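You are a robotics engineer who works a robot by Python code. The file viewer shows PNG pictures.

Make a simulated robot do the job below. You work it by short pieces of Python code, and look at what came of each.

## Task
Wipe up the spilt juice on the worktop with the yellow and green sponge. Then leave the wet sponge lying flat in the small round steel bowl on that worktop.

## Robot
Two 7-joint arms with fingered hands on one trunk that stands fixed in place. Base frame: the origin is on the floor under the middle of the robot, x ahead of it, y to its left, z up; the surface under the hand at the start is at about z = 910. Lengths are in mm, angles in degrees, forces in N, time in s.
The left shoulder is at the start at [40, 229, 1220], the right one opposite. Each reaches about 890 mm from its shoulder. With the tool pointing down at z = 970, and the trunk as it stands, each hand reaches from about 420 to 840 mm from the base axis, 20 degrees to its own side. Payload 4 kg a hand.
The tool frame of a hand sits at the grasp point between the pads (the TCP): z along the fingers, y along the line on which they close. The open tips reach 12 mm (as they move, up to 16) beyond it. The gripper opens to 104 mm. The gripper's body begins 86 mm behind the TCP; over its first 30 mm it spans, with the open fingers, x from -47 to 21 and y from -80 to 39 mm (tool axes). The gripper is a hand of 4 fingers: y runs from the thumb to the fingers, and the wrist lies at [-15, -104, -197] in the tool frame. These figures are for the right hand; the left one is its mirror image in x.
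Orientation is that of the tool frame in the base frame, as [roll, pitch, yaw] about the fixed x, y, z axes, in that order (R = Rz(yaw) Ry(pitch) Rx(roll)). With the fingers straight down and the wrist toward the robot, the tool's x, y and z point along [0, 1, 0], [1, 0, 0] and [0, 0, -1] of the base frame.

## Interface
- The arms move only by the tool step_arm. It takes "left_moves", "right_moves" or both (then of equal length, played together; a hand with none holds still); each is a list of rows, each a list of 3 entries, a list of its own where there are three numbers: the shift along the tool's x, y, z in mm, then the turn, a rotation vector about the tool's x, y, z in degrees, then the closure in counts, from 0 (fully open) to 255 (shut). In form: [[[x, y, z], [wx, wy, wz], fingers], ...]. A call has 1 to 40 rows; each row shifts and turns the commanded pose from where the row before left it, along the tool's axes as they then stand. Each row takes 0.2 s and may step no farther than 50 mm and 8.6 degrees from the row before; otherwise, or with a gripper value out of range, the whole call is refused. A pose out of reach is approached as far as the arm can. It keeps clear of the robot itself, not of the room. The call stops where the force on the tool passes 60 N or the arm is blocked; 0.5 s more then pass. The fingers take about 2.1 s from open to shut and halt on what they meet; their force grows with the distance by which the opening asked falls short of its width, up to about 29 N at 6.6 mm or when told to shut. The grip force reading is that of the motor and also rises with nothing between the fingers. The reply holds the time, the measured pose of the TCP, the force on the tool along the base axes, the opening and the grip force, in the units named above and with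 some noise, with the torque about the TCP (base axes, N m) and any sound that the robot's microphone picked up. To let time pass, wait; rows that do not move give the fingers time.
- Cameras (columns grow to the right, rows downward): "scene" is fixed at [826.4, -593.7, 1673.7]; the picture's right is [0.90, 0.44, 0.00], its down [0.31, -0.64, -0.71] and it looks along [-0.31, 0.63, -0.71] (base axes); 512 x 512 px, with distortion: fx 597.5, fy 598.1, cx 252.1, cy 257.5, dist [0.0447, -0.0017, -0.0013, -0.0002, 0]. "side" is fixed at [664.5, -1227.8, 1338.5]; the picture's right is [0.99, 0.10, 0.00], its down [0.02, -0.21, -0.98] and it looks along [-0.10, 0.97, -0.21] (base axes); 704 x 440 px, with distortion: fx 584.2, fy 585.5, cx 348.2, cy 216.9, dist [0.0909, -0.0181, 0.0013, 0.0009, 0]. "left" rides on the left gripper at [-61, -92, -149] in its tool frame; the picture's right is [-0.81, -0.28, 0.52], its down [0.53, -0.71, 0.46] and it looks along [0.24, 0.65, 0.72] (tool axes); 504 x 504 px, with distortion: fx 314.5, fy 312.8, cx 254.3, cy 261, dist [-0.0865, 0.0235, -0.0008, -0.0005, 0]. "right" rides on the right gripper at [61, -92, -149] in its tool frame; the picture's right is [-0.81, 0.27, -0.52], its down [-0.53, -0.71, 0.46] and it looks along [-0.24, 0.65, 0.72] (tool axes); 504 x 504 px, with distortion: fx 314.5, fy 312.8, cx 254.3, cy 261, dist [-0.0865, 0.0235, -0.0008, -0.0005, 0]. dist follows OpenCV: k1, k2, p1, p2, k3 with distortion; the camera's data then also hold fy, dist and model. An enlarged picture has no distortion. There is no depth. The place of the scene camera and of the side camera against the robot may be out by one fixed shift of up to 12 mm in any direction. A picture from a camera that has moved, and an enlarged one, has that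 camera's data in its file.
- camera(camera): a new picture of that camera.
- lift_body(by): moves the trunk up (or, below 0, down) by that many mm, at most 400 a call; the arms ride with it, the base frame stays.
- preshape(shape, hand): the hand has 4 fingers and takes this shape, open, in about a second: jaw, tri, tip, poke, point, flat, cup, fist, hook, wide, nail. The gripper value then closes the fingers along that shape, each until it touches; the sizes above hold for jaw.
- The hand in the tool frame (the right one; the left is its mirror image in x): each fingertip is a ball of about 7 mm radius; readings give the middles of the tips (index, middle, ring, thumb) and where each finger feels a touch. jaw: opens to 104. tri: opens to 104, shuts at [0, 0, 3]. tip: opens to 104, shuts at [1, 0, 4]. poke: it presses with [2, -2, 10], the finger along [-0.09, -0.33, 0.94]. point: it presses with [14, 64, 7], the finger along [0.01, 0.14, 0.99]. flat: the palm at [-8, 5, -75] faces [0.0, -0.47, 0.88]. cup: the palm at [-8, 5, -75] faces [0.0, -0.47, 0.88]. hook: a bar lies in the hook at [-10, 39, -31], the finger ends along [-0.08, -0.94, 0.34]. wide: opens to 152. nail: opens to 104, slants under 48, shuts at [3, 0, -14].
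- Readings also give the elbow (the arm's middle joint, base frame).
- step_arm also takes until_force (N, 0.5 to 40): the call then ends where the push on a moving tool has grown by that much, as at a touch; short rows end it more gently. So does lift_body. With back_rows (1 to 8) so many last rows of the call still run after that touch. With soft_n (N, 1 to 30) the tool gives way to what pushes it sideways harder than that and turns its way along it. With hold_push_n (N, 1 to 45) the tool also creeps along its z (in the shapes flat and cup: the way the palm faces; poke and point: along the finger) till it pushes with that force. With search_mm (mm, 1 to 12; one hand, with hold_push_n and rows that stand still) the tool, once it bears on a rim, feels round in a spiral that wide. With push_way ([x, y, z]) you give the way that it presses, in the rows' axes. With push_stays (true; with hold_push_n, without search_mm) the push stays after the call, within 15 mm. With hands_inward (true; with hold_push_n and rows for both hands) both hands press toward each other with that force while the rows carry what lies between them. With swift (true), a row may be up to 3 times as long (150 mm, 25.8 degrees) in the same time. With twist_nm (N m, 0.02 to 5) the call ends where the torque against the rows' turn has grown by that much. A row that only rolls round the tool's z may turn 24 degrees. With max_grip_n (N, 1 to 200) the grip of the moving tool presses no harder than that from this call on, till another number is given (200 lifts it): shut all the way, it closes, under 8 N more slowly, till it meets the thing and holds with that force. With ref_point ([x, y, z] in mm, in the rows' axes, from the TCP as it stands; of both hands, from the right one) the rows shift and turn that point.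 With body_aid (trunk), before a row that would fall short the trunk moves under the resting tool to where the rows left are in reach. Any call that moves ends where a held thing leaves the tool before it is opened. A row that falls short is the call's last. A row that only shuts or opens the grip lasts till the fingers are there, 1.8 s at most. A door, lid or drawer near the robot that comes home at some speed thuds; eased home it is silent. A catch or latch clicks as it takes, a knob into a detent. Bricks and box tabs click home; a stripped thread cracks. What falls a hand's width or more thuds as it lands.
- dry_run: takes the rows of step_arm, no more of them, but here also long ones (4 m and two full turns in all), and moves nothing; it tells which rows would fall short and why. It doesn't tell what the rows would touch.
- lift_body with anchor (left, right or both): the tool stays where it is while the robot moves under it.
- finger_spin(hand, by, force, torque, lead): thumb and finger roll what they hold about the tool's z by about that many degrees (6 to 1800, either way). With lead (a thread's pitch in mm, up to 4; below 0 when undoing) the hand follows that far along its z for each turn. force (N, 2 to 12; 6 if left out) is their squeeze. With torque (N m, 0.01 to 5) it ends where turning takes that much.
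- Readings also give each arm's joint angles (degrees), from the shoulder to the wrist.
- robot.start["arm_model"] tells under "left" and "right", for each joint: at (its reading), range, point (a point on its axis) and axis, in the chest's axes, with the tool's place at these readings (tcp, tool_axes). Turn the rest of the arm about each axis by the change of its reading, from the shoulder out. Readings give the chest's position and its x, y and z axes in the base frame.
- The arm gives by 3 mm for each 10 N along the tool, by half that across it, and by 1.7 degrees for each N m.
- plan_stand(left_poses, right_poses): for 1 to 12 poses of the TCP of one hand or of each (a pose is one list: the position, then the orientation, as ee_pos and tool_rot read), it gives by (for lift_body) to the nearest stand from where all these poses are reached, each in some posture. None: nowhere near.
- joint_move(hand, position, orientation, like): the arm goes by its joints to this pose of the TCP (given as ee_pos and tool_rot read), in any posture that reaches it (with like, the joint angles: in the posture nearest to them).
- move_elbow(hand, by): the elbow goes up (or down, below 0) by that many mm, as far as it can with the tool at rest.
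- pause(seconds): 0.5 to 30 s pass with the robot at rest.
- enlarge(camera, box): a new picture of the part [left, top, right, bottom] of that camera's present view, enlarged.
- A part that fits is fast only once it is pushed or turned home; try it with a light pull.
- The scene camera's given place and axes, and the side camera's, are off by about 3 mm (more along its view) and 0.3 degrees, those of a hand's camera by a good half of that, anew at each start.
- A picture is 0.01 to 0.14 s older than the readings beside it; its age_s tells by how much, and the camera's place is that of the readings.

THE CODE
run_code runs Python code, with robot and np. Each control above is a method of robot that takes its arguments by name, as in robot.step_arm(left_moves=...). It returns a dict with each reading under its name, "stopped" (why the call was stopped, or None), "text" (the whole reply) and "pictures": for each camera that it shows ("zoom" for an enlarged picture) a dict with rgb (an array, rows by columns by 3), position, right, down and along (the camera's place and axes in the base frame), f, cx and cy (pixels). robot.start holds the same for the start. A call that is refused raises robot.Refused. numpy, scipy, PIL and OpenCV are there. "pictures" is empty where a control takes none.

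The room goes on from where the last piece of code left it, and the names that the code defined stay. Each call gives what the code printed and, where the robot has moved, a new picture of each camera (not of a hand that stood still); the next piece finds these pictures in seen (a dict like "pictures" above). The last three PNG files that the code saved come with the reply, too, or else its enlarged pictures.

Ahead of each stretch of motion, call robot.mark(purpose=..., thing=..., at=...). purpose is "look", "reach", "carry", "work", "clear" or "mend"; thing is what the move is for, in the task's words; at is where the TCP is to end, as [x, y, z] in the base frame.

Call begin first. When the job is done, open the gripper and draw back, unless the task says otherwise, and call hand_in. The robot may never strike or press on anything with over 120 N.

Request:
begin()

```text
The code runs in /workdir/runs/start0.
t: 0.0
left_ee_pos: [523.0, 86.2, 1207.5]
left_tool_rot: [-179.9, -0.1, 90.1]
left_contact_force: [-0.8, -0.3, 0.4]
left_wrist_torque: [0.0, 0.04, -0.05]
left_grip_width: 103.8
left_grasp_force: 0.0
left_shape: jaw
left_fingertips: [[-6.4, 58.7, 2.9], [11.0, 59.4, 4.8], [27.9, 59.8, 0.4], [0.3, -60.0, 3.0]]
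left_joint angles: [106.9, 33.4, -76.5, 110.4, 74.2, -97.5, 73.9]
left_elbow: [325.9, 393.1, 1316.8]
right_ee_pos: [563.5, -267.2, 1189.0]
right_tool_rot: [-179.8, 0.3, 89.9]
right_contact_force: [0.1, -0.3, -0.8]
right_wrist_torque: [-0.02, -0.02, -0.01]
right_grip_width: 103.7
right_grasp_force: 0.1
right_shape: jaw
right_fingertips: [[5.2, 58.5, 3.2], [-11.4, 58.7, 3.9], [-28.8, 59.2, -0.1], [0.6, -59.1, 1.4]]
right_joint angles: [88.8, 53.8, -57.9, 108.0, -111.1, 95.8, -133.4]
right_elbow: [267.0, -493.1, 1235.4]
trunk travel left (down, up): [-425.0, 82.0]
chest position: [16.7, -0.5, 1219.1]
chest axes: [[0.9999, 0.0003, -0.0137], [-0.0003, 1.0, 0.0], [0.0137, 0.0, 0.9999]]
at 0 s; pictures: scene, right, left, side
```

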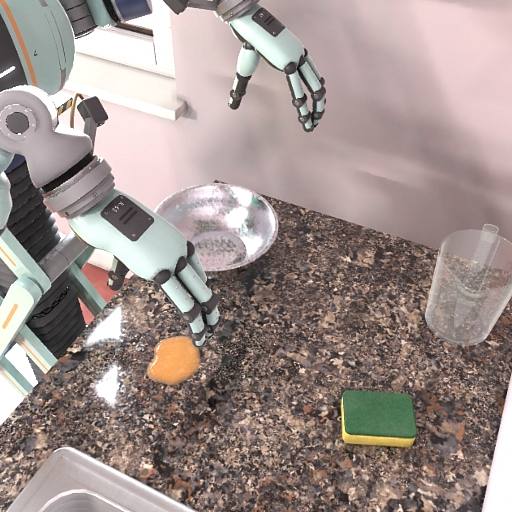

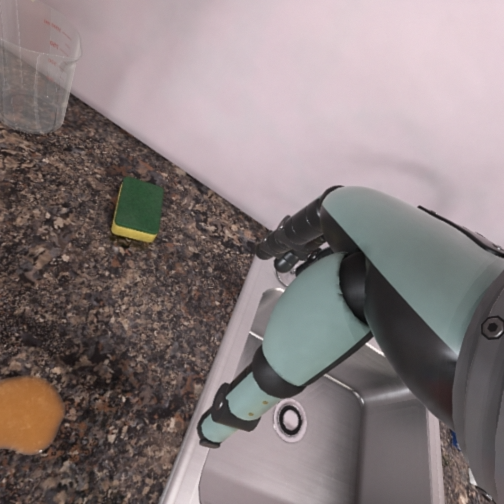

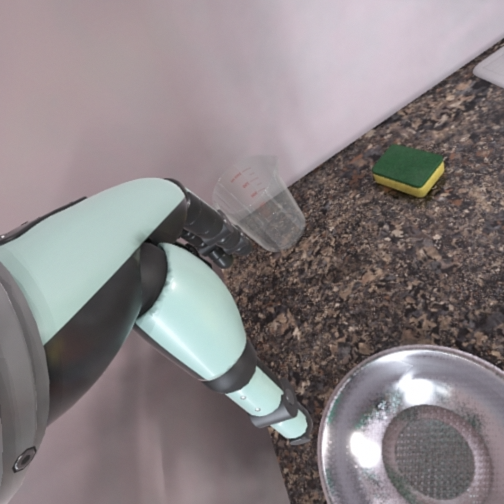

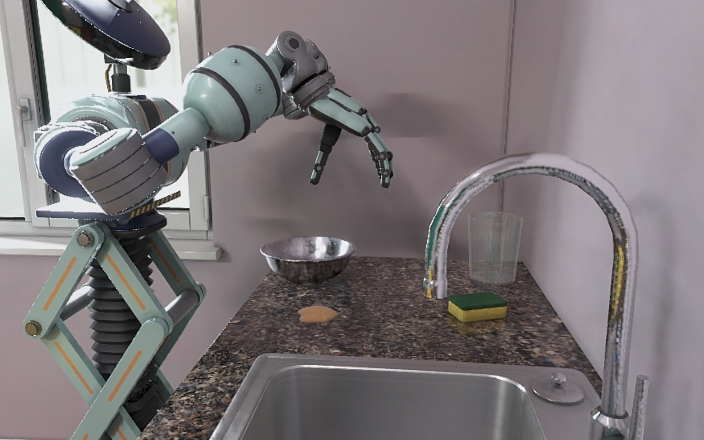

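```python
import numpy as np, cv2
from PIL import Image
print(robot.start.keys())
for k,v in robot.start['pictures'].items():
    print(k, {kk:(vv if kk!='rgb' else vv.shape) for kk,vv in v.items()})
print(robot.start['arm_model'])
z1=robot.enlarge(camera='scene',box=[320,360,440,480])
z2=robot.enlarge(camera='scene',box=[115,300,235,420])
z3=robot.enlarge(camera='scene',box=[140,150,300,310])
print(z1['text'])
for z in (z1,z2,z3):
    print({kk:(vv if kk!='rgb' else vv.shape) for kk,vv in z['pictures']['zoom'].items()})
```

```text
dict_keys(['stopped', 'text', 't', 'left_ee_pos', 'left_tool_rot', 'left_contact_force', 'left_wrist_torque', 'left_grip_width', 'left_grasp_force', 'left_shape', 'left_fingertips', 'left_joint angles', 'left_elbow', 'right_ee_pos', 'right_tool_rot', 'right_contact_force', 'right_wrist_torque', 'right_grip_width', 'right_grasp_force', 'right_shape', 'right_fingertips', 'right_joint angles', 'right_elbow', 'trunk travel left (down, up)', 'chest position', 'chest axes', 'pictures', 'arm_model'])
scene {'position': array([ 826.4, -593.7, 1673.7]), 'right': array([0.8971, 0.4418, 0.    ]), 'down': array([ 0.313 , -0.6356, -0.7058]), 'along': array([-0.3118,  0.6332, -0.7084]), 'f': 597.5, 'cx': 252.1, 'cy': 257.5, 'fy': 598.1, 'dist': array([ 0.0447, -0.0017, -0.0013, -0.0002,  0.    ]), 'model': 'radial', 'age_s': 0.041, 'rgb': (512, 512, 3)}
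right {'position': array([ 470.8, -205.9, 1335.2]), 'right': array([ 0.2772, -0.8087,  0.5188]), 'down': array([-0.7123, -0.5353, -0.454 ]), 'along': array([ 0.6448, -0.2438, -0.7243]), 'f': 314.5, 'cx': 254.3, 'cy': 261.0, 'fy': 312.8, 'dist': array([-0.0865,  0.0235, -0.0008, -0.0005,  0.    ]), 'model': 'radial', 'age_s': 0.053, 'rgb': (504, 504, 3)}
left {'position': array([ 432.3,   23.2, 1357.4]), 'right': array([-0.2707, -0.8115, -0.5179]), 'down': array([-0.7148,  0.5299, -0.4565]), 'along': array([ 0.6449,  0.2466, -0.7234]), 'f': 314.5, 'cx': 254.3, 'cy': 261.0, 'fy': 312.8, 'dist': array([-0.0865,  0.0235, -0.0008, -0.0005,  0.    ]), 'model': 'radial', 'age_s': 0.047, 'rgb': (504, 504, 3)}
side {'position': array([  664.5, -1227.8,  1338.5]), 'right': array([0.9945, 0.1044, 0.    ]), 'down': array([ 0.0215, -0.2053, -0.9785]), 'along': array([-0.1021,  0.9731, -0.2064]), 'f': 584.2, 'cx': 348.2, 'cy': 216.9, 'fy': 585.5, 'dist': array([ 0.0909, -0.0181,  0.0013,  0.0009,  0.    ]), 'model': 'radial', 'age_s': 0.026, 'rgb': (440, 704, 3)}
{'left': {'at': [106.9, 33.43, -76.52, 110.38, 74.17, -97.52, 73.92], 'range': [[-66.0, 170.0], [-23.0, 147.0], [-147.0, 147.0], [2.0, 144.0], [-164.0, 164.0], [-115.0, 115.0], [-172.0, 172.0]], 'point': [[23.3, 157.9, 0.7], [23.3, 228.9, 0.7], [105.5, 285.9, 26.9], [310.6, 394.0, 99.7], [351.6, 305.0, 138.5], [380.6, 100.6, 197.0], [414.9, 100.7, 154.0]], 'axis': [[0.0, -1.0, 0.0], [-0.3037, 0.0, 0.9528], [-0.7951, -0.5509, -0.2535], [0.4177, -0.1945, -0.8875], [-0.1352, 0.9526, -0.2724], [-0.7505, -0.278, -0.5996], [-0.6236, -0.0024, 0.7817]], 'slides': [False, False, False, False, False, False, False], 'tcp': [490.5, 86.1, 2.7], 'tool_axes': [[-0.0024, 1.0, 0.0012], [0.9996, 0.0023, 0.0276], [0.0276, 0.0012, -0.9996]]}, 'right':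 {'at': [88.84, 53.83, -57.92, 107.97, -111.13, 95.78, -133.36], 'range': [[-66.0, 170.0], [-23.0, 147.0], [-147.0, 147.0], [2.0, 144.0], [-164.0, 164.0], [-115.0, 115.0], [-172.0, 172.0]], 'point': [[23.3, -157.9, 0.7], [23.3, -228.9, 0.7], [84.3, -312.3, 0.3], [247.6, -491.8, 15.4], [318.7, -437.3, 70.9], [420.0, -281.8, 178.6], [454.2, -282.0, 135.6]], 'axis': [[0.0, -1.0, 0.0], [-0.0065, 0.0, -1.0], [0.5901, -0.8073, -0.0039], [-0.4232, -0.3134, 0.8501], [0.4719, 0.7247, 0.5021], [-0.5689, 0.6854, -0.4546], [0.6227, -0.0022, -0.7825]], 'slides': [False, False, False, False, False, False, False], 'tcp': [529.6, -267.4, -15.9], 'tool_axes': [[0.0001, 1.0, -0.0027], [0.9997, -0.0001, 0.0264], [0.0264, -0.0027, -0.9996]]}}
4.29 times; it has an f, cx and cy of its own
{'position': array([ 826.4, -593.7, 1673.7]), 'right': array([0.8971, 0.4418, 0.    ]), 'down': array([ 0.313 , -0.6356, -0.7058]), 'along': array([-0.3118,  0.6332, -0.7084]), 'f': 2561.4, 'cx': -289.8, 'cy': -436.7, 'age_s': 0.041, 'rgb': (512, 512, 3)}
{'position': array([ 826.4, -593.7, 1673.7]), 'right': array([0.8971, 0.4418, 0.    ]), 'down': array([ 0.313 , -0.6356, -0.7058]), 'along': array([-0.3118,  0.6332, -0.7084]), 'f': 2556.2, 'cx': 584.9, 'cy': -181.3, 'age_s': 0.041, 'rgb': (512, 512, 3)}
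{'position': array([ 826.4, -593.7, 1673.7]), 'right': array([0.8971, 0.4418, 0.    ]), 'down': array([ 0.313 , -0.6356, -0.7058]), 'along': array([-0.3118,  0.6332, -0.7084]), 'f': 1914.2, 'cx': 358.5, 'cy': 343.5, 'age_s': 0.041, 'rgb': (512, 512, 3)}
at 0 s; pictures: 002_zoom.png, 003_zoom.png, 004_zoom.png
```

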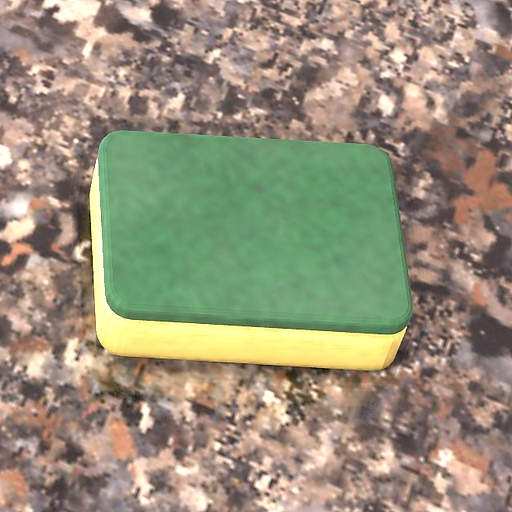

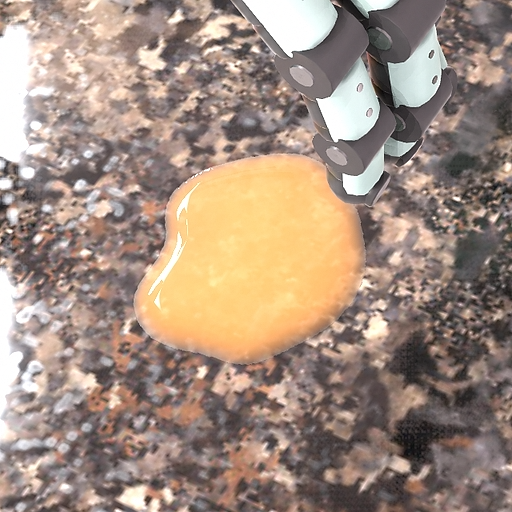

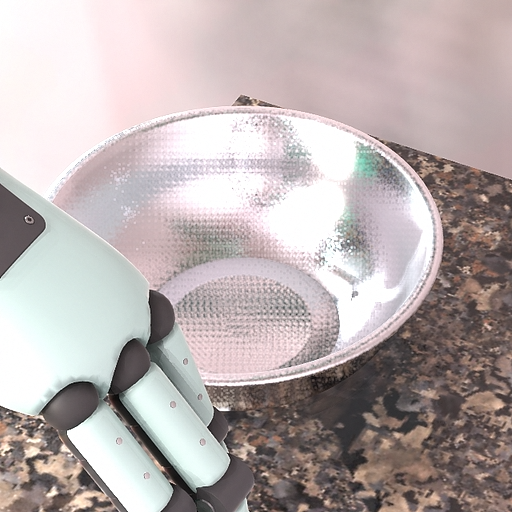

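```python
Z={}
Z['s_sp']=z1['pictures']['zoom'];Z['s_ju']=z2['pictures']['zoom'];Z['s_bo']=z3['pictures']['zoom']
Z['r_sp']=robot.enlarge(camera='right',box=[90,165,180,255])['pictures']['zoom']
Z['l_sp']=robot.enlarge(camera='left',box=[360,125,455,220])['pictures']['zoom']
Z['d_sp']=robot.enlarge(camera='side',box=[430,260,530,360])['pictures']['zoom']
for k in Z: print(k,{kk:(vv if kk!='rgb' else vv.shape) for kk,vv in Z[k].items()})
```

```text
s_sp {'position': array([ 826.4, -593.7, 1673.7]), 'right': array([0.8971, 0.4418, 0.    ]), 'down': array([ 0.313 , -0.6356, -0.7058]), 'along': array([-0.3118,  0.6332, -0.7084]), 'f': 2561.4, 'cx': -289.8, 'cy': -436.7, 'age_s': 0.041, 'rgb': (512, 512, 3)}
s_ju {'position': array([ 826.4, -593.7, 1673.7]), 'right': array([0.8971, 0.4418, 0.    ]), 'down': array([ 0.313 , -0.6356, -0.7058]), 'along': array([-0.3118,  0.6332, -0.7084]), 'f': 2556.2, 'cx': 584.9, 'cy': -181.3, 'age_s': 0.041, 'rgb': (512, 512, 3)}
s_bo {'position': array([ 826.4, -593.7, 1673.7]), 'right': array([0.8971, 0.4418, 0.    ]), 'down': array([ 0.313 , -0.6356, -0.7058]), 'along': array([-0.3118,  0.6332, -0.7084]), 'f': 1914.2, 'cx': 358.5, 'cy': 343.5, 'age_s': 0.041, 'rgb': (512, 512, 3)}
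r_sp {'position': array([ 470.8, -205.9, 1335.2]), 'right': array([ 0.2772, -0.8087,  0.5188]), 'down': array([-0.7123, -0.5353, -0.454 ]), 'along': array([ 0.6448, -0.2438, -0.7243]), 'f': 1676.1, 'cx': 901.4, 'cy': 532.7, 'age_s': 0.053, 'rgb': (504, 504, 3)}
l_sp {'position': array([ 432.3,   23.2, 1357.4]), 'right': array([-0.2707, -0.8115, -0.5179]), 'down': array([-0.7148,  0.5299, -0.4565]), 'along': array([ 0.6449,  0.2466, -0.7234]), 'f': 1529.2, 'cx': -519.9, 'cy': 701.4, 'age_s': 0.047, 'rgb': (504, 504, 3)}
d_sp {'position': array([  664.5, -1227.8,  1338.5]), 'right': array([0.9945, 0.1044, 0.    ]), 'down': array([ 0.0215, -0.2053, -0.9785]), 'along': array([-0.1021,  0.9731, -0.2064]), 'f': 2605.0, 'cx': -230.3, 'cy': -189.8, 'age_s': 0.026, 'rgb': (442, 704, 3)}
at 0 s; pictures: 005_zoom.png, 006_zoom.png, 007_zoom.png
```

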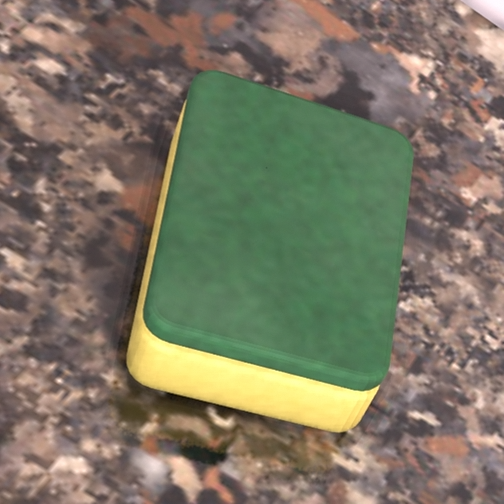

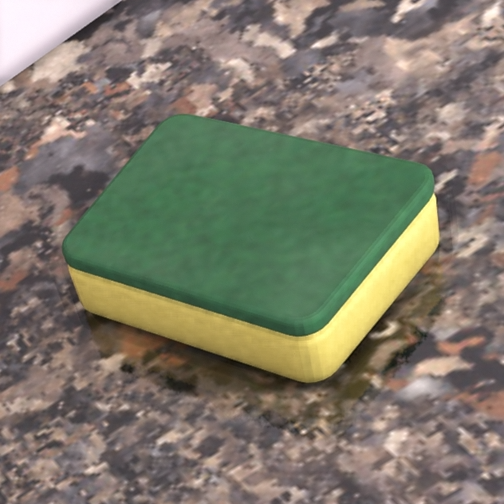

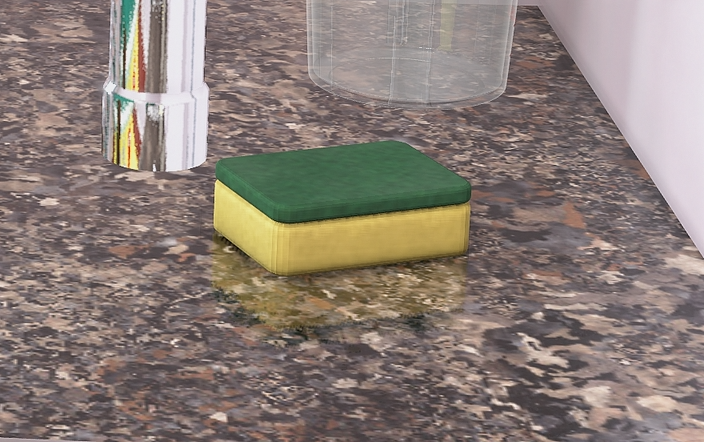

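```python
def ray(c,u,v):
    if 'dist' in c and c.get('dist') is not None:
        K=np.array([[c['f'],0,c['cx']],[0,c.get('fy',c['f']),c['cy']],[0,0,1]])
        p=cv2.undistortPoints(np.array([[[u,v]]],float),K,np.array(c['dist'],float))[0,0]
    else:
        p=[(u-c['cx'])/c['f'],(v-c['cy'])/c['f']]
    d=p[0]*c['right']+p[1]*c['down']+c['along']
    return np.array(c['position'],float),d/np.linalg.norm(d)
def onz(c,u,v,z):
    o,d=ray(c,u,v); return o+d*(z-o[2])/d[2]
def tri(obs):
    A=np.zeros((3,3));b=np.zeros(3);rs=[]
    for c,u,v in obs:
        o,d=ray(c,u,v);M=np.eye(3)-np.outer(d,d);A+=M;b+=M@o;rs.append((o,M))
    p=np.linalg.solve(A,b)
    return p,[np.linalg.norm(M@(p-o)) for o,M in rs]
def proj(c,P):
    P=np.atleast_2d(P)-c['position']
    x=P@c['right']/(P@c['along']);y=P@c['down']/(P@c['along'])
    if 'dist' in c:
        k1,k2,p1,p2,k3=c['dist'];r2=x*x+y*y;s=1+k1*r2+k2*r2*r2
        x,y=x*s+2*p1*x*y+p2*(r2+2*x*x),y*s+p1*(r2+2*y*y)+2*p2*x*y
    return np.c_[c['cx']+c['f']*x,c['cy']+c.get('fy',c['f'])*y]
np.set_printoptions(precision=1,suppress=True)
S={'A':(107,314),'B':(414,325),'C':(388,146),'D':(99,129)}
R={'D':(143,325),'A':(386,380),'C':(196,65),'B':(416,138)}
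L={'D':(315,325),'A':(440,170),'B':(170,110),'C':(57,254)}
Dd={'A':(277,212),'B':(478,183),'C':(398,138),'D':(210,161)}
for k in 'ABCD':
    p,e=tri([(Z['r_sp'],*R[k]),(Z['l_sp'],*L[k])])
    p2,e2=tri([(Z['s_sp'],*S[k]),(Z['d_sp'],*Dd[k])])
    print(k,p,np.array(e),p2,np.array(e2), onz(Z['s_sp'],*S[k],p[2]))
Z['r_ju']=robot.enlarge(camera='right',box=[0,350,130,480])['pictures']['zoom']
Z['l_bo']=robot.enlarge(camera='left',box=[300,300,504,504])['pictures']['zoom']
Z['d_bo']=robot.enlarge(camera='side',box=[240,220,380,335])['pictures']['zoom']
```

```text
A [ 760.  -181.   949.8] [2.8 2.8] [ 764.8 -188.4  952.9] [2.3 2.3] [ 762.3 -186.1  949.8]
B [ 846.1 -146.3  947.6] [4.1 4.1] [ 851.1 -152.3  955.7] [3. 3.] [ 848.4 -146.5  947.6]
C [819.8 -88.3 948.1] [3.2 3.2] [826.  -93.2 954.5] [2.4 2.4] [823.7 -88.1 948.1]
D [ 733.5 -124.9  951.4] [3.6 3.6] [ 740.4 -127.6  952.9] [2.8 2.8] [ 737.4 -125.8  951.4]
at 0 s; pictures: 008_zoom.png, 009_zoom.png, 010_zoom.png
```

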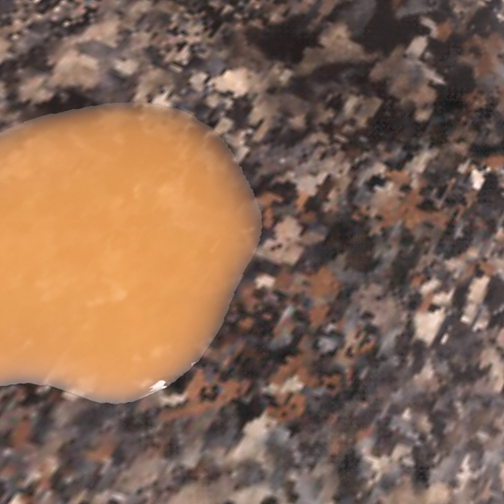

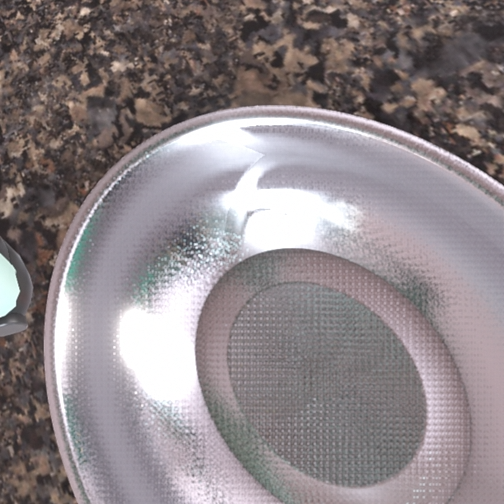

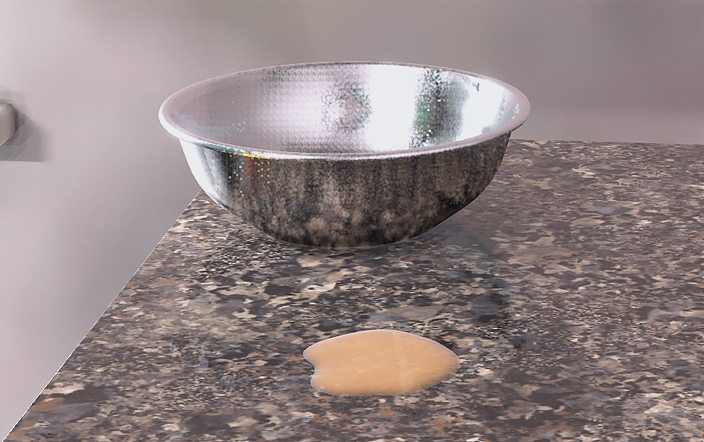

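```python
P0=robot.start['pictures']
def ortho(c,x0,x1,y0,y1,z,res=1.0):
    xs=np.arange(x1,x0,-res);ys=np.arange(y1,y0,-res)
    X,Y=np.meshgrid(xs,ys,indexing='ij')
    uv=proj(c,np.c_[X.ravel(),Y.ravel(),np.full(X.size,z)]).astype(np.float32)
    return cv2.remap(np.ascontiguousarray(c['rgb']),uv[:,0].reshape(X.shape),uv[:,1].reshape(X.shape),cv2.INTER_CUBIC)
def match(c1,c2,box,z):
    a=ortho(c1,*box,z).mean(2).astype(np.float32)
    b=ortho(c2,box[0]-25,box[1]+25,box[2]-25,box[3]+25,z).mean(2).astype(np.float32)
    a=cv2.GaussianBlur(a,(0,0),1.2);b=cv2.GaussianBlur(b,(0,0),1.2)
    r=cv2.matchTemplate(b,a,cv2.TM_CCOEFF_NORMED);_,m,_,l=cv2.minMaxLoc(r)
    return round(m,2),25-l[1],25-l[0]
for box in [(620,720,-150,-30),(700,800,-50,50)]:
  for z in (905,910,915,920,925):
    print(box,z,match(P0['right'],P0['left'],box,z),match(P0['right'],P0['scene'],box,z),match(P0['left'],P0['scene'],box,z))
ims=[ortho(P0[k],330,950,-380,330,918) for k in ('scene','right','left')]
Image.fromarray(ims[0]).save('o1.png');Image.fromarray(ims[1]).save('o2.png');Image.fromarray(ims[2]).save('o3.png')
```

```text
(620, 720, -150, -30) 905 (0.89, 8, -7) (0.89, -6, 6) (0.96, -14, 13)
(620, 720, -150, -30) 910 (0.89, 8, -4) (0.88, -3, 4) (0.96, -11, 8)
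(620, 720, -150, -30) 915 (0.88, 8, -1) (0.86, 1, 2) (0.96, -7, 4)
(620, 720, -150, -30) 920 (0.89, 7, 1) (0.85, 4, 0) (0.96, -3, -1)
(620, 720, -150, -30) 925 (0.91, 7, 4) (0.83, 8, -1) (0.94, 1, -6)
(700, 800, -50, 50) 905 (0.78, 9, -6) (0.77, -5, 6) (0.95, -15, 12)
(700, 800, -50, 50) 910 (0.77, 9, -3) (0.75, -1, 5) (0.95, -10, 8)
(700, 800, -50, 50) 915 (0.76, 9, 0) (0.71, 2, 3) (0.95, -6, 4)
(700, 800, -50, 50) 920 (0.72, 8, 3) (0.67, 6, 2) (0.96, -2, -1)
(700, 800, -50, 50) 925 (0.66, 8, 6) (0.6, 10, 1) (0.96, 2, -5)
at 0 s; pictures: o1.png, o2.png, o3.png
```

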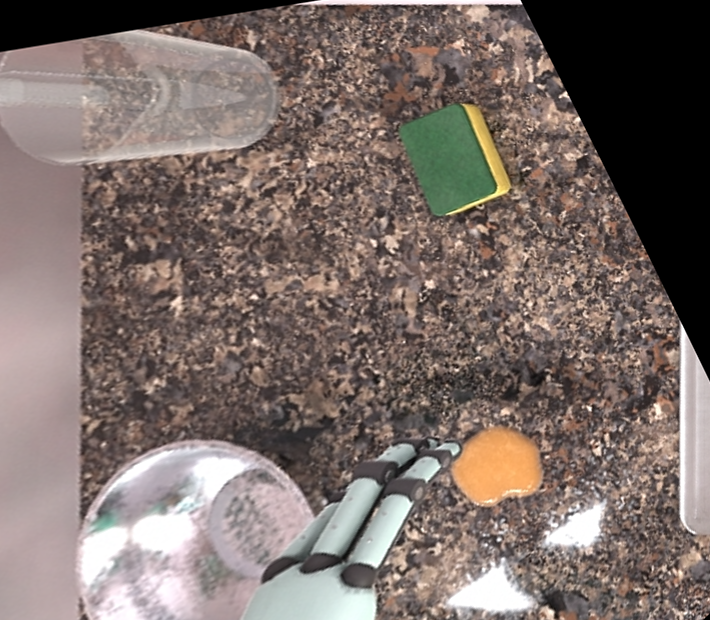

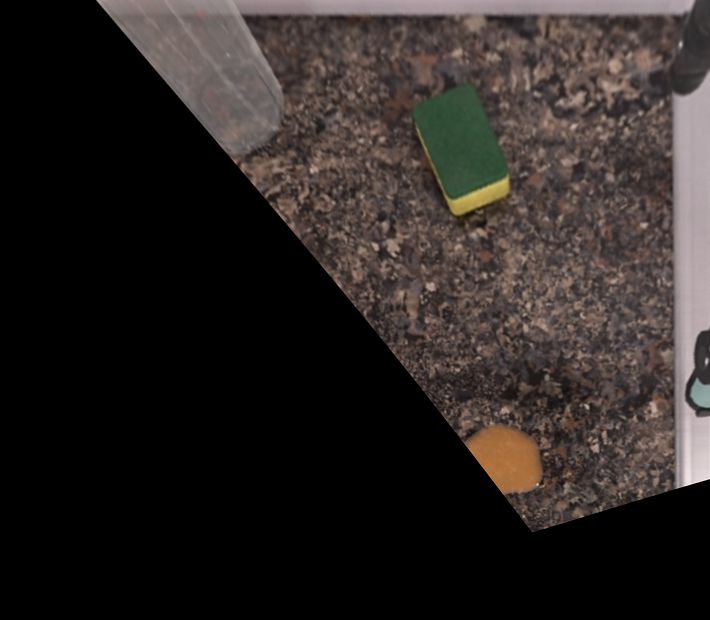

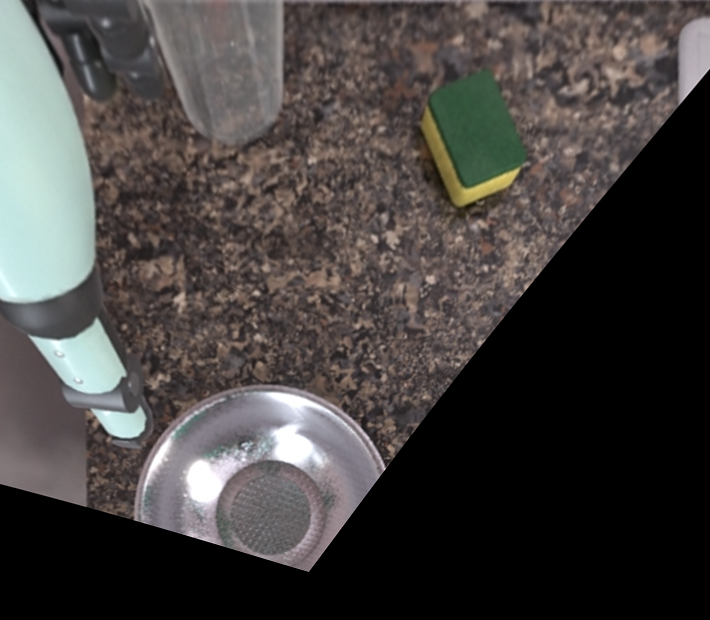

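```python
from scipy.optimize import least_squares
from scipy.spatial.transform import Rotation as Rot
rim={'s_bo':[(52,192),(100,146),(160,118),(240,106),(320,118),(390,151),(430,195),(443,245),(425,295),(380,340),(310,372),(240,385)],
'l_bo':[(75,490),(50,410),(45,340),(57,260),(100,182),(170,128),(260,105),(350,115),(430,145),(495,183)],
'd_bo':[(160,113),(200,82),(270,66),(345,62),(430,68),(500,86),(530,108),(500,133),(420,153),(330,158),(240,151),(180,134)]}
def res(p,keys):
    out=[]
    for k in keys:
        th=np.linspace(0,2*np.pi,1440)
        C=np.c_[p[0]+p[3]*np.cos(th),p[1]+p[3]*np.sin(th),np.full(th.size,p[2])]
        uv=proj(Z[k],C); sc=np.linalg.norm(Z[k]['position']-p[:3])/Z[k]['f']
        for q in rim[k]: out.append(np.min(np.linalg.norm(uv-q,axis=1))*sc)
    return np.array(out)
for keys in (['s_bo','l_bo','d_bo'],['s_bo','d_bo'],['s_bo','l_bo']):
    r=least_squares(res,[430,90,990,100],args=(keys,),diff_step=1e-3); print(keys,r.x,np.abs(r.fun).mean())
# bottom circles in left cam
for name,pts in (('inner',[(227,350),(245,298),(295,281),(360,305),(410,360),(427,415),(405,472),(360,487),(300,468),(250,415)]),('outer',[(195,345),(220,275),(290,248),(370,272),(440,335),(470,420),(460,490),(270,492),(215,420)])):
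    for z in (920,925):
        Q=np.array([onz(Z['l_bo'],*q,z) for q in pts]);
        r=least_squares(lambda p:np.linalg.norm(Q[:,:2]-p[:2],axis=1)-p[2],[430,90,40]);print(name,z,r.x,np.abs(r.fun).mean())
ju=[(135,305),(150,335),(200,355),(245,362),(300,342),(345,305),(365,255),(355,205),(325,165),(280,154),(220,165),(175,190),(165,235),(150,270)]
J=np.array([onz(Z['s_ju'],*q,920) for q in ju]);print(J)
print(np.array([onz(Z['r_ju'],*q,917) for q in [(0,133),(130,103),(215,130),(260,220),(230,310),(170,385),(110,402),(20,383)]]))
def Rt(yaw,tilt=0,side=0):
    # tool y heading yaw (deg); tilt>0: fingers point forward
    R0=np.array([[0,1,0],[1,0,0],[0,0,-1]],float).T
    return Rot.from_euler('z',yaw,degrees=True).as_matrix()@R0@Rot.from_euler('x',-tilt,degrees=True).as_matrix()@Rot.from_euler('y',side,degrees=True).as_matrix()
def eul(Rm): return Rot.from_matrix(Rm).as_euler('xyz',degrees=True)
for t in (0,3,6,10):
    Rm=Rt(22.7,t); print(t,Rm[:,2], robot.plan_stand(right_poses=[[791,-136,938]+list(eul(Rm))])['text'])
print(robot.plan_stand(right_poses=[[791,-136,938]+list(eul(Rt(112.7)))])['text'])
```

```text
['s_bo', 'l_bo', 'd_bo'] [433.9  59.2 991.6 108.5] 1.1219238722924296
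['s_bo', 'd_bo'] [433.6  61.3 990.9 109.1] 1.253462900259861
['s_bo', 'l_bo'] [433.1  58.8 992.8 108.4] 0.7754352432051647
inner 920 [435.1  59.1  39.4] 0.9123405388953557
inner 925 [435.1  58.7  39. ] 0.9019114056416229
outer 920 [434.8  59.1  54.7] 0.4974524274152622
outer 925 [434.8  58.7  54.1] 0.4917659574521767
[[ 459.6 -205.1  920. ]
 [ 471.  -213.1  920. ]
 [ 490.9 -212.4  920. ]
 [ 506.3 -207.9  920. ]
 [ 519.1 -192.6  920. ]
 [ 525.5 -172.6  920. ]
 [ 521.3 -151.1  920. ]
 [ 507.2 -133.7  920. ]
 [ 488.4 -123.   920. ]
 [ 470.9 -125.9  920. ]
 [ 453.8 -140.   920. ]
 [ 445.2 -156.8  920. ]
 [ 452.7 -175.3  920. ]
 [ 456.2 -190.3  920. ]]
[[ 504.2 -132.2  917. ]
 [ 523.5 -154.8  917. ]
 [ 526.  -179.3  917. ]
 [ 509.6 -205.4  917. ]
 [ 486.8 -212.5  917. ]
 [ 466.5 -209.8  917. ]
 [ 458.7 -199.   917. ]
 [ 456.  -177.   917. ]]
0 [ 0.  0. -1.] by: None
3 [ 0.  0. -1.] by: None
6 [ 0.1  0.  -1. ] by: None
10 [ 0.2  0.1 -1. ] by: None
by: None
at 0 s; pictures: scene, side
```

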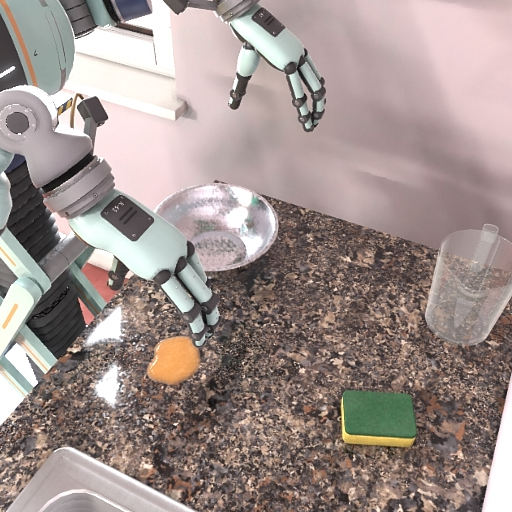

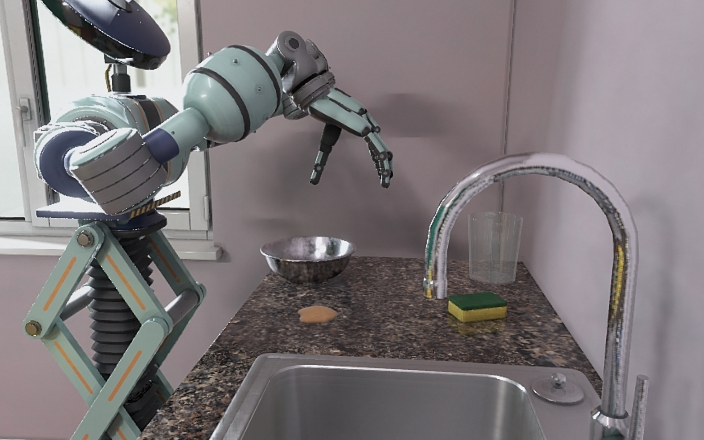

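```python
st=robot.start
def pose(s,h='right'):
    return np.array(s[h+'_ee_pos'],float),Rot.from_euler('xyz',s[h+'_tool_rot'],degrees=True).as_matrix()
def row(p0,R0,p1,R1,g):
    return [list(map(float,R0.T@(np.array(p1)-p0))),list(map(float,Rot.from_matrix(R0.T@R1).as_rotvec(degrees=True))),g]
p0,R0=pose(st)
for t in (0,5,10,15,20):
    r=robot.dry_run(right_moves=[row(p0,R0,[791,-136,938],Rt(22.7,t),0)])
    print(t,r['text'])
for x in (790,780,770,760,750,740,730):
    print(x,robot.plan_stand(right_poses=[[x,-136,938]+list(eul(Rt(22.7,0)))])['text'])
```

```text
0 right hand would fall short: row 1 (row 1: joint 7 at its end (1 is at the shoulder); short by 41.0 mm and 3.0 degrees; another posture of the arm reaches the last pose; with body_aid the robot looks for a place from which the rows are in reach)
right fingertips at the last pose, as now bent (base frame): [[840.0, -108.0, 936.0], [847.0, -123.0, 935.0], [854.0, -139.0, 939.0], [734.0, -158.0, 937.0]]
5 right hand would fall short: row 1 (row 1: joint 7 at its end (1 is at the shoulder); short by 22.0 mm and 1.0 degrees; another posture of the arm reaches the last pose; with body_aid the robot looks for a place from which the rows are in reach)
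right fingertips at the last pose, as now bent (base frame): [[840.0, -108.0, 941.0], [847.0, -123.0, 941.0], [853.0, -139.0, 945.0], [734.0, -158.0, 932.0]]
10 every row is in reach
right fingertips at the last pose, as now bent (base frame): [[839.0, -108.0, 947.0], [847.0, -123.0, 946.0], [853.0, -139.0, 950.0], [735.0, -158.0, 927.0]]
15 every row is in reach
right fingertips at the last pose, as now bent (base frame): [[838.0, -108.0, 952.0], [846.0, -123.0, 951.0], [852.0, -139.0, 955.0], [736.0, -157.0, 922.0]]
20 every row is in reach
right fingertips at the last pose, as now bent (base frame): [[837.0, -109.0, 956.0], [845.0, -124.0, 956.0], [850.0, -140.0, 960.0], [738.0, -157.0, 917.0]]
790 by: None
780 by: None
770 by: None
760 by: None
750 by: -100.0
740 by: -100.0
730 by: -100.0
at 0 s; pictures: scene, side
```

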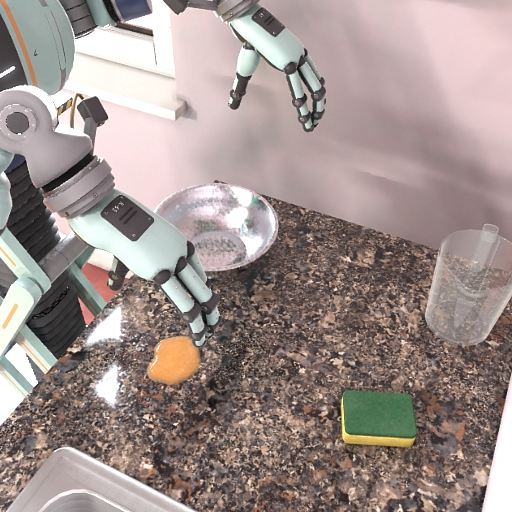

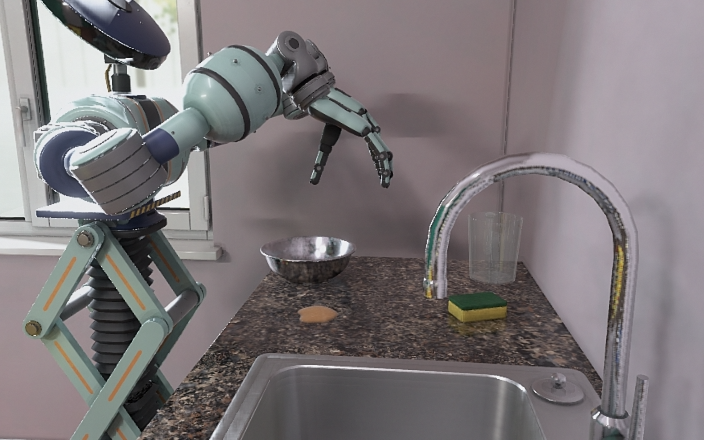

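```python
AM=robot.start['arm_model']
def chest(s): return np.array(s['chest position'],float),np.array(s['chest axes'],float).T
def fk(q,h='right',pts=False):
    m=AM[h];Rm=np.eye(3);t=np.zeros(3);P=[]
    for i in range(7):
        a=np.array(m['axis'][i]);a=a/np.linalg.norm(a);p=np.array(m['point'][i])
        P.append(Rm@p+t)
        Ri=Rot.from_rotvec(a*np.radians(q[i]-m['at'][i])).as_matrix()
        t=Rm@(p-Ri@p)+t;Rm=Rm@Ri
    out=(Rm@np.array(m['tcp'])+t,Rm@np.array(m['tool_axes']).T)
    return out+(np.array(P),) if pts else out
cp,cR=chest(st)
for h in ('right','left'):
    p,Rm,P=fk(st[h+'_joint angles'],h,True);print(cR@p+cp,cR.T@p+cp,st[h+'_ee_pos'],eul(cR@Rm),cR@P[3]+cp,st[h+'_elbow'],cR@P[5]+cp)
print(st['chest axes'])
```

```text
[ 545.9 -267.4 1195.7] [ 546.2 -267.7 1210.2] [563.5, -267.2, 1189.0] [179.3   0.2  90.1] [ 264.8 -492.1 1231. ] [267.0, -493.1, 1235.4] [ 439.2 -281.9 1391.7]
[ 506.9   85.3 1215.1] [ 506.9   85.  1228.5] [523.0, 86.2, 1207.5] [179.2  -0.1  90.1] [ 328.6  393.4 1314.6] [325.9, 393.1, 1316.8] [ 399.7  100.  1410.9]
[[0.9999, 0.0003, -0.0137], [-0.0003, 1.0, 0.0], [0.0137, 0.0, 0.9999]]
at 0 s; pictures: none, as the robot has not moved
```

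```python
def tips(s,h='right'):
    p,Rm=pose(s,h); return p+np.array(s[h+'_fingertips'])@Rm.T
def overlay(c,pts,name,scale=1):
    im=np.ascontiguousarray(c['rgb']).copy()
    if scale!=1: im=cv2.resize(im,None,fx=scale,fy=scale,interpolation=cv2.INTER_CUBIC)
    for u,v in proj(c,pts): cv2.circle(im,(int(round((u+.5)*scale-.5)),int(round((v+.5)*scale-.5))),3,(255,0,0),-1)
    Image.fromarray(im).save(name)
zz=robot.enlarge(camera='side',box=[280,80,430,210])['pictures']['zoom']
overlay(zz,np.r_[tips(st),tips(st,'left')],'a.png')
overlay(P0['scene'],np.r_[tips(st),tips(st,'left')],'b.png',2)
```

```text
at 0 s; pictures: a.png, b.png
```

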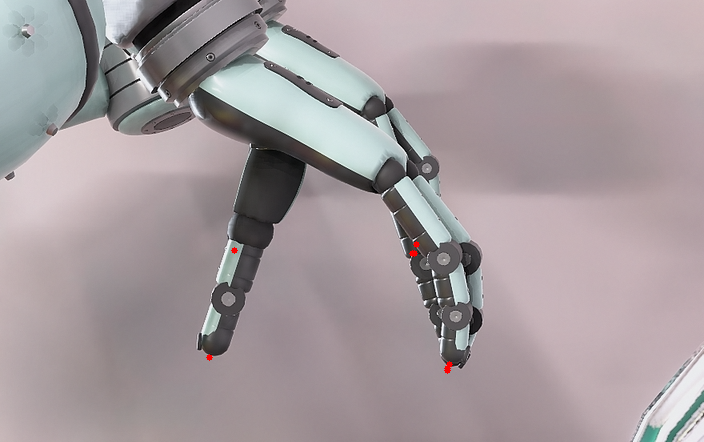

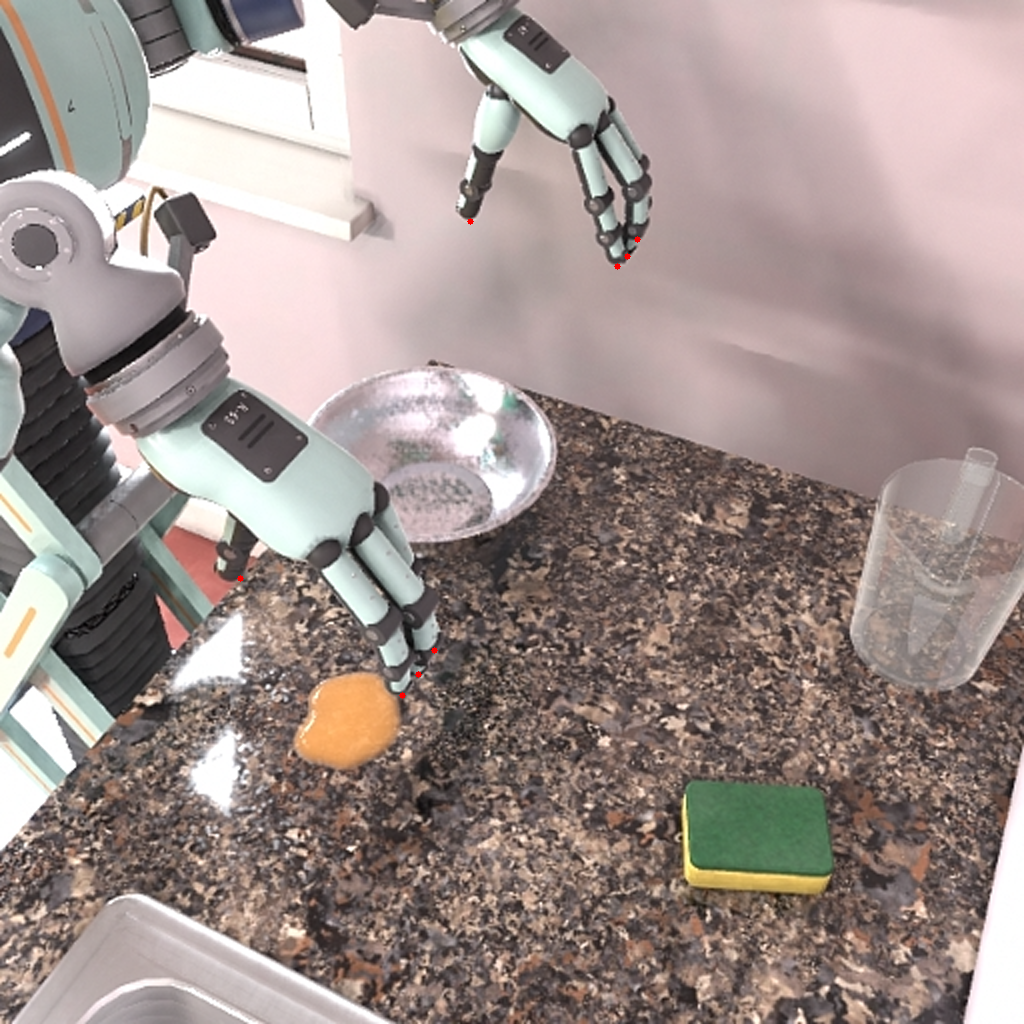

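```python
pm,Rm_=fk(st['right_joint angles']); pr,Rr=pose(st)
cR2=Rr@Rm_.T; cp2=pr-cR2@pm
print(cp2,eul(cR2))
off=pr-(cR@pm+cp)
lo,hi=np.array(AM['right']['range']).T
def ik(p,Rg,q0,dz=0,w=0.01):
    def f(q):
        a,b=fk(q); a=cR@a+cp+off+[0,0,dz]; b=cR@b
        return np.r_[a-p,Rot.from_matrix(b@Rg.T).as_rotvec()*300,w*(q-q0)]
    r=least_squares(f,np.clip(q0,lo+1,hi-1),bounds=(lo,hi)); 
    P=fk(r.x,pts=True)[2]
    return r.x,np.linalg.norm(r.fun[:6]),cR@P[3]+cp+[0,0,dz]
q0=np.array(st['right_joint angles'])
for dz in (0,-50,-100):
  for t in (0,5,10):
    q,e,el=ik(np.array([791,-136,936.]),Rt(22.7,t),q0,dz); print(dz,t,q,round(e,1),el)
q1=q0+[0,0,0,0,180,-2*q0[5],180]
print('flip')
for dz in (0,-50,-100):
  for t in (0,5,10):
    q,e,el=ik(np.array([791,-136,936.]),Rt(22.7,t),q1,dz); print(dz,t,q,round(e,1),el)
for nm,p,y in (('wipe',[487,-168,936.],22.7),('wipe',[487,-168,936.],0),('bowl',[434,59,940.],22.7),('bowl',[434,59,940.],45),('bowl',[434,59,1050.],45)):
    for dz in (0,-80):
        q,e,el=ik(np.array(p),Rt(y,0),q0,dz); print(nm,y,dz,q,round(e,1),el)
```

```text
[  35.7    1.7 1220. ] [-0.1  1.7 -0.2]
0 0 [  86.3   16.5 -100.1   43.4  -90.1   42.1 -172. ] 12.6 [ 378.  -298.1 1192.2]
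0 5 [  85.8   18.5 -100.5   45.9  -90.2   36.7 -172. ] 2.9 [ 375.  -310.3 1189.1]
0 10 [  73.5   21.1  -72.5   51.3 -114.9   42.3 -172. ] 0.0 [ 361.  -325.9 1134. ]
-50 0 [  90.    17.4  -97.7   45.   -90.1   47.1 -172. ] 11.1 [ 377.9 -303.5 1165.5]
-50 5 [  89.4   19.6  -97.8   47.8  -90.5   41.9 -172. ] 1.1 [ 374.7 -316.5 1161.9]
-50 10 [  75.3   21.5  -66.7   54.3 -117.4   49.3 -172. ] 0.0 [ 363.1 -329.8 1097.2]
-100 0 [  93.7   17.8  -95.3   45.7  -90.1   51.9 -172. ] 11.8 [ 376.9 -305.8 1138.2]
-100 5 [  93.1   20.1  -95.5   48.6  -90.3   46.8 -172. ] 1.6 [ 373.8 -319.2 1134.7]
-100 10 [  79.    21.6  -64.8   55.2 -116.7   54.3 -172. ] 0.0 [ 367.  -330.7 1069.3]
flip
0 0 [ 76.   11.4 -64.6  34.2  66.1 -53.8  -3.9] 0.0 [ 376.2 -270.3 1149.1]
0 5 [ 73.4  16.5 -65.9  44.3  64.1 -49.4   1.8] 0.0 [ 367.8 -300.5 1134.8]
0 10 [ 71.3  20.3 -66.9  51.3  61.5 -44.4   6.4] 0.0 [ 359.2 -322.6 1124. ]
-50 0 [ 79.7  12.8 -64.3  37.5  66.3 -58.7  -1.7] 0.0 [ 379.  -278.7 1121.1]
-50 5 [ 77.1  17.7 -65.2  47.2  64.4 -54.4   3.5] 0.0 [ 371.2 -307.4 1106.9]
-50 10 [ 75.   21.4 -65.9  54.3  62.  -49.6   7.8] 0.0 [ 362.9 -329.3 1095.6]
-100 0 [ 83.8  12.8 -63.5  37.8  67.  -63.1  -1.4] 0.0 [ 381.6 -279.  1096.3]
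-100 5 [ 81.2  17.8 -64.1  47.8  65.3 -59.    3.8] 0.0 [ 374.7 -308.3 1081.1]
-100 10 [ 78.9  21.6 -64.6  55.2  63.2 -54.4   7.9] 0.0 [ 366.9 -330.7 1068.8]
wipe 22.7 0 [  60.8   56.8  -71.4  127.4 -133.2   68.6 -131.1] 0.0 [ 230.6 -502.  1124.3]
wipe 22.7 -80 [  69.4   56.6  -66.   129.3 -121.6   76.5 -132.6] 0.0 [ 243.7 -501.8 1076.2]
wipe 0 0 [  60.8   50.9  -72.4  129.5 -143.    86.5 -106.4] 0.0 [ 254.  -478.5 1110.8]
wipe 0 -80 [  70.4   50.6  -67.6  131.4 -130.9   93.5 -107.6] 0.0 [ 270.8 -477.5 1069.8]
bowl 22.7 0 [  66.    17.8  -81.4  121.4 -145.3   92.2 -107.7] 0.0 [ 350.  -306.  1086.4]
bowl 22.7 -80 [  75.5   16.4  -75.9  123.  -133.4   97.4 -106.4] 0.0 [ 370.1 -298.2 1062. ]
bowl 45 0 [  65.8   23.2  -79.2  120.5 -136.5   76.6 -131.3] 0.0 [ 341.9 -337.7 1089.9]
bowl 45 -80 [  74.4   21.9  -73.7  122.1 -125.7   82.5 -130.2] 0.0 [ 360.8 -330.8 1059.1]
bowl 45 0 [  77.8   21.3  -71.5  121.8 -121.5   84.4 -130. ] 0.0 [ 366.1 -327.6 1158.7]
bowl 45 -80 [  86.6   19.4  -65.7  118.5 -111.    88.7 -130.4] 0.0 [ 374.5 -317.5 1132.4]
at 0 s; pictures: none, as the robot has not moved
```

```python
G=np.array([792,-137,936.])
for yaw in (22.7,18):
  for t in (0,3):
    for s in (-15,-10,-5,5,10):
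        Rg=Rt(yaw,t,s)
        r=robot.dry_run(right_moves=[row(p0,R0,G,Rg,0)])
        q,e,el=ik(G,Rg,q0,0)
        print(yaw,t,s,Rg[:,2].round(2).tolist(),q,round(e,1),r['text'][:140].replace('\n',' '))
```

```text
22.7 0 -15 [0.1, -0.24, -0.97] [  77.3   12.6  -75.5   43.9 -127.1   54.2 -171.1] 0.0 every row is in reach right fingertips at the last pose, as now bent (base frame): [[841.0, -109.0, 933.0], [848.0, -124.0, 936.0], [854.0, 
22.7 0 -10 [0.07, -0.16, -0.98] [  81.8   13.4  -87.1   41.2 -110.8   48.9 -172. ] 0.0 right hand would fall short: row 1 (row 1: joint 7 at its end (1 is at the shoulder); short by 12.0 mm and 1.0 degrees; another posture of t
22.7 0 -5 [0.03, -0.08, -1.0] [  87.8   14.2 -104.8   41.5  -90.2   41.6 -172. ] 5.2 right hand would fall short: row 1 (row 1: joint 7 at its end (1 is at the shoulder); short by 29.0 mm and 2.0 degrees; another posture of t
22.7 0 5 [-0.03, 0.08, -1.0] [  84.5   18.5  -95.2   44.8  -90.    42.8 -172. ] 21.7 right hand would fall short: row 1 (row 1: joint 7 at its end (1 is at the shoulder); short by 49.0 mm and 3.0 degrees; no clear posture rea
22.7 0 10 [-0.07, 0.16, -0.98] [  82.4   20.1  -90.1   45.9  -90.    43.8 -172. ] 30.0 right hand would fall short: row 1 (row 1: joint 7 at its end (1 is at the shoulder); short by 64.0 mm and 4.0 degrees; no clear posture rea
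22.7 3 -15 [0.15, -0.22, -0.96] [  76.4   15.2  -76.1   48.8 -129.7   52.2 -167. ] 0.0 every row is in reach right fingertips at the last pose, as now bent (base frame): [[841.0, -109.0, 936.0], [848.0, -124.0, 939.0], [854.0, 
22.7 3 -10 [0.11, -0.14, -0.98] [  75.7   15.3  -72.9   46.6 -124.7   51.4 -171.1] 0.0 every row is in reach right fingertips at the last pose, as now bent (base frame): [[841.0, -109.0, 936.0], [848.0, -124.0, 938.0], [854.0, 
22.7 3 -5 [0.08, -0.06, -0.99] [  81.9   16.4  -88.7   43.7 -104.9   44.4 -172. ] 0.0 right hand would fall short: row 1 (row 1: joint 7 at its end (1 is at the shoulder); short by 18.0 mm and 1.0 degrees; another posture of t
22.7 3 5 [0.01, 0.1, -0.99] [  84.1   19.7  -95.7   46.5  -90.    39.5 -172. ] 16.6 right hand would fall short: row 1 (row 1: joint 7 at its end (1 is at the shoulder); short by 45.0 mm and 3.0 degrees; another posture of t
22.7 3 10 [-0.02, 0.18, -0.98] [  82.    21.4  -90.6   47.9  -90.    40.4 -172. ] 25.9 right hand would fall short: row 1 (row 1: joint 7 at its end (1 is at the shoulder); short by 57.0 mm and 4.0 degrees; the last pose is in 
18 0 -15 [0.08, -0.25, -0.97] [  77.8   11.5  -76.7   43.2 -129.7   55.8 -164.9] 0.0 every row is in reach right fingertips at the last pose, as now bent (base frame): [[843.0, -114.0, 933.0], [849.0, -129.0, 936.0], [854.0, 
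18 0 -10 [0.05, -0.17, -0.98] [  77.2   12.   -73.6   41.5 -125.5   54.8 -168.1] 0.0 every row is in reach right fingertips at the last pose, as now bent (base frame): [[843.0, -113.0, 933.0], [849.0, -129.0, 935.0], [854.0, 
18 0 -5 [0.03, -0.08, -1.0] [  76.6   12.2  -70.3   39.2 -121.2   54.1 -171.7] 0.0 right hand would fall short: row 1 (row 1: joint 7 at its end (1 is at the shoulder); short by 9.0 mm and 0.0 degrees; another posture of th
18 0 5 [-0.03, 0.08, -1.0] [  83.8   15.8  -93.5   39.1  -90.1   44.3 -172. ] 8.0 right hand would fall short: row 1 (row 1: joint 7 at its end (1 is at the shoulder); short by 32.0 mm and 2.0 degrees; the last pose is in 
18 0 10 [-0.05, 0.17, -0.98] [  81.9   17.8  -88.5   40.9  -90.    44.8 -172. ] 15.3 right hand would fall short: row 1 (row 1: joint 7 at its end (1 is at the shoulder); short by 44.0 mm and 2.0 degrees; no clear posture rea
18 3 -15 [0.13, -0.23, -0.96] [  76.8   14.2  -77.3   48.4 -132.6   54.1 -160.6] 0.0 every row is in reach right fingertips at the last pose, as now bent (base frame): [[843.0, -114.0, 936.0], [849.0, -129.0, 939.0], [854.0, 
18 3 -10 [0.1, -0.15, -0.98] [  76.1   14.8  -74.3   47.  -128.1   52.9 -163.8] 0.0 every row is in reach right fingertips at the last pose, as now bent (base frame): [[843.0, -113.0, 936.0], [849.0, -129.0, 938.0], [854.0, 
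18 3 -5 [0.08, -0.07, -0.99] [  75.4   15.1  -71.1   45.1 -123.4   51.9 -167.6] 0.0 every row is in reach right fingertips at the last pose, as now bent (base frame): [[843.0, -113.0, 937.0], [849.0, -129.0, 937.0], [854.0, 
18 3 5 [0.02, 0.1, -0.99] [  83.4   17.1  -93.6   41.   -90.3   41.2 -172. ] 2.2 right hand would fall short: row 1 (row 1: joint 7 at its end (1 is at the shoulder); short by 21.0 mm and 1.0 degrees; another posture of t
18 3 10 [-0.0, 0.18, -0.98] [  81.4   19.2  -88.9   43.   -90.1   41.5 -172. ] 10.5 right hand would fall short: row 1 (row 1: joint 7 at its end (1 is at the shoulder); short by 34.0 mm and 2.0 degrees; another posture of t
at 0 s; pictures: scene, side
```

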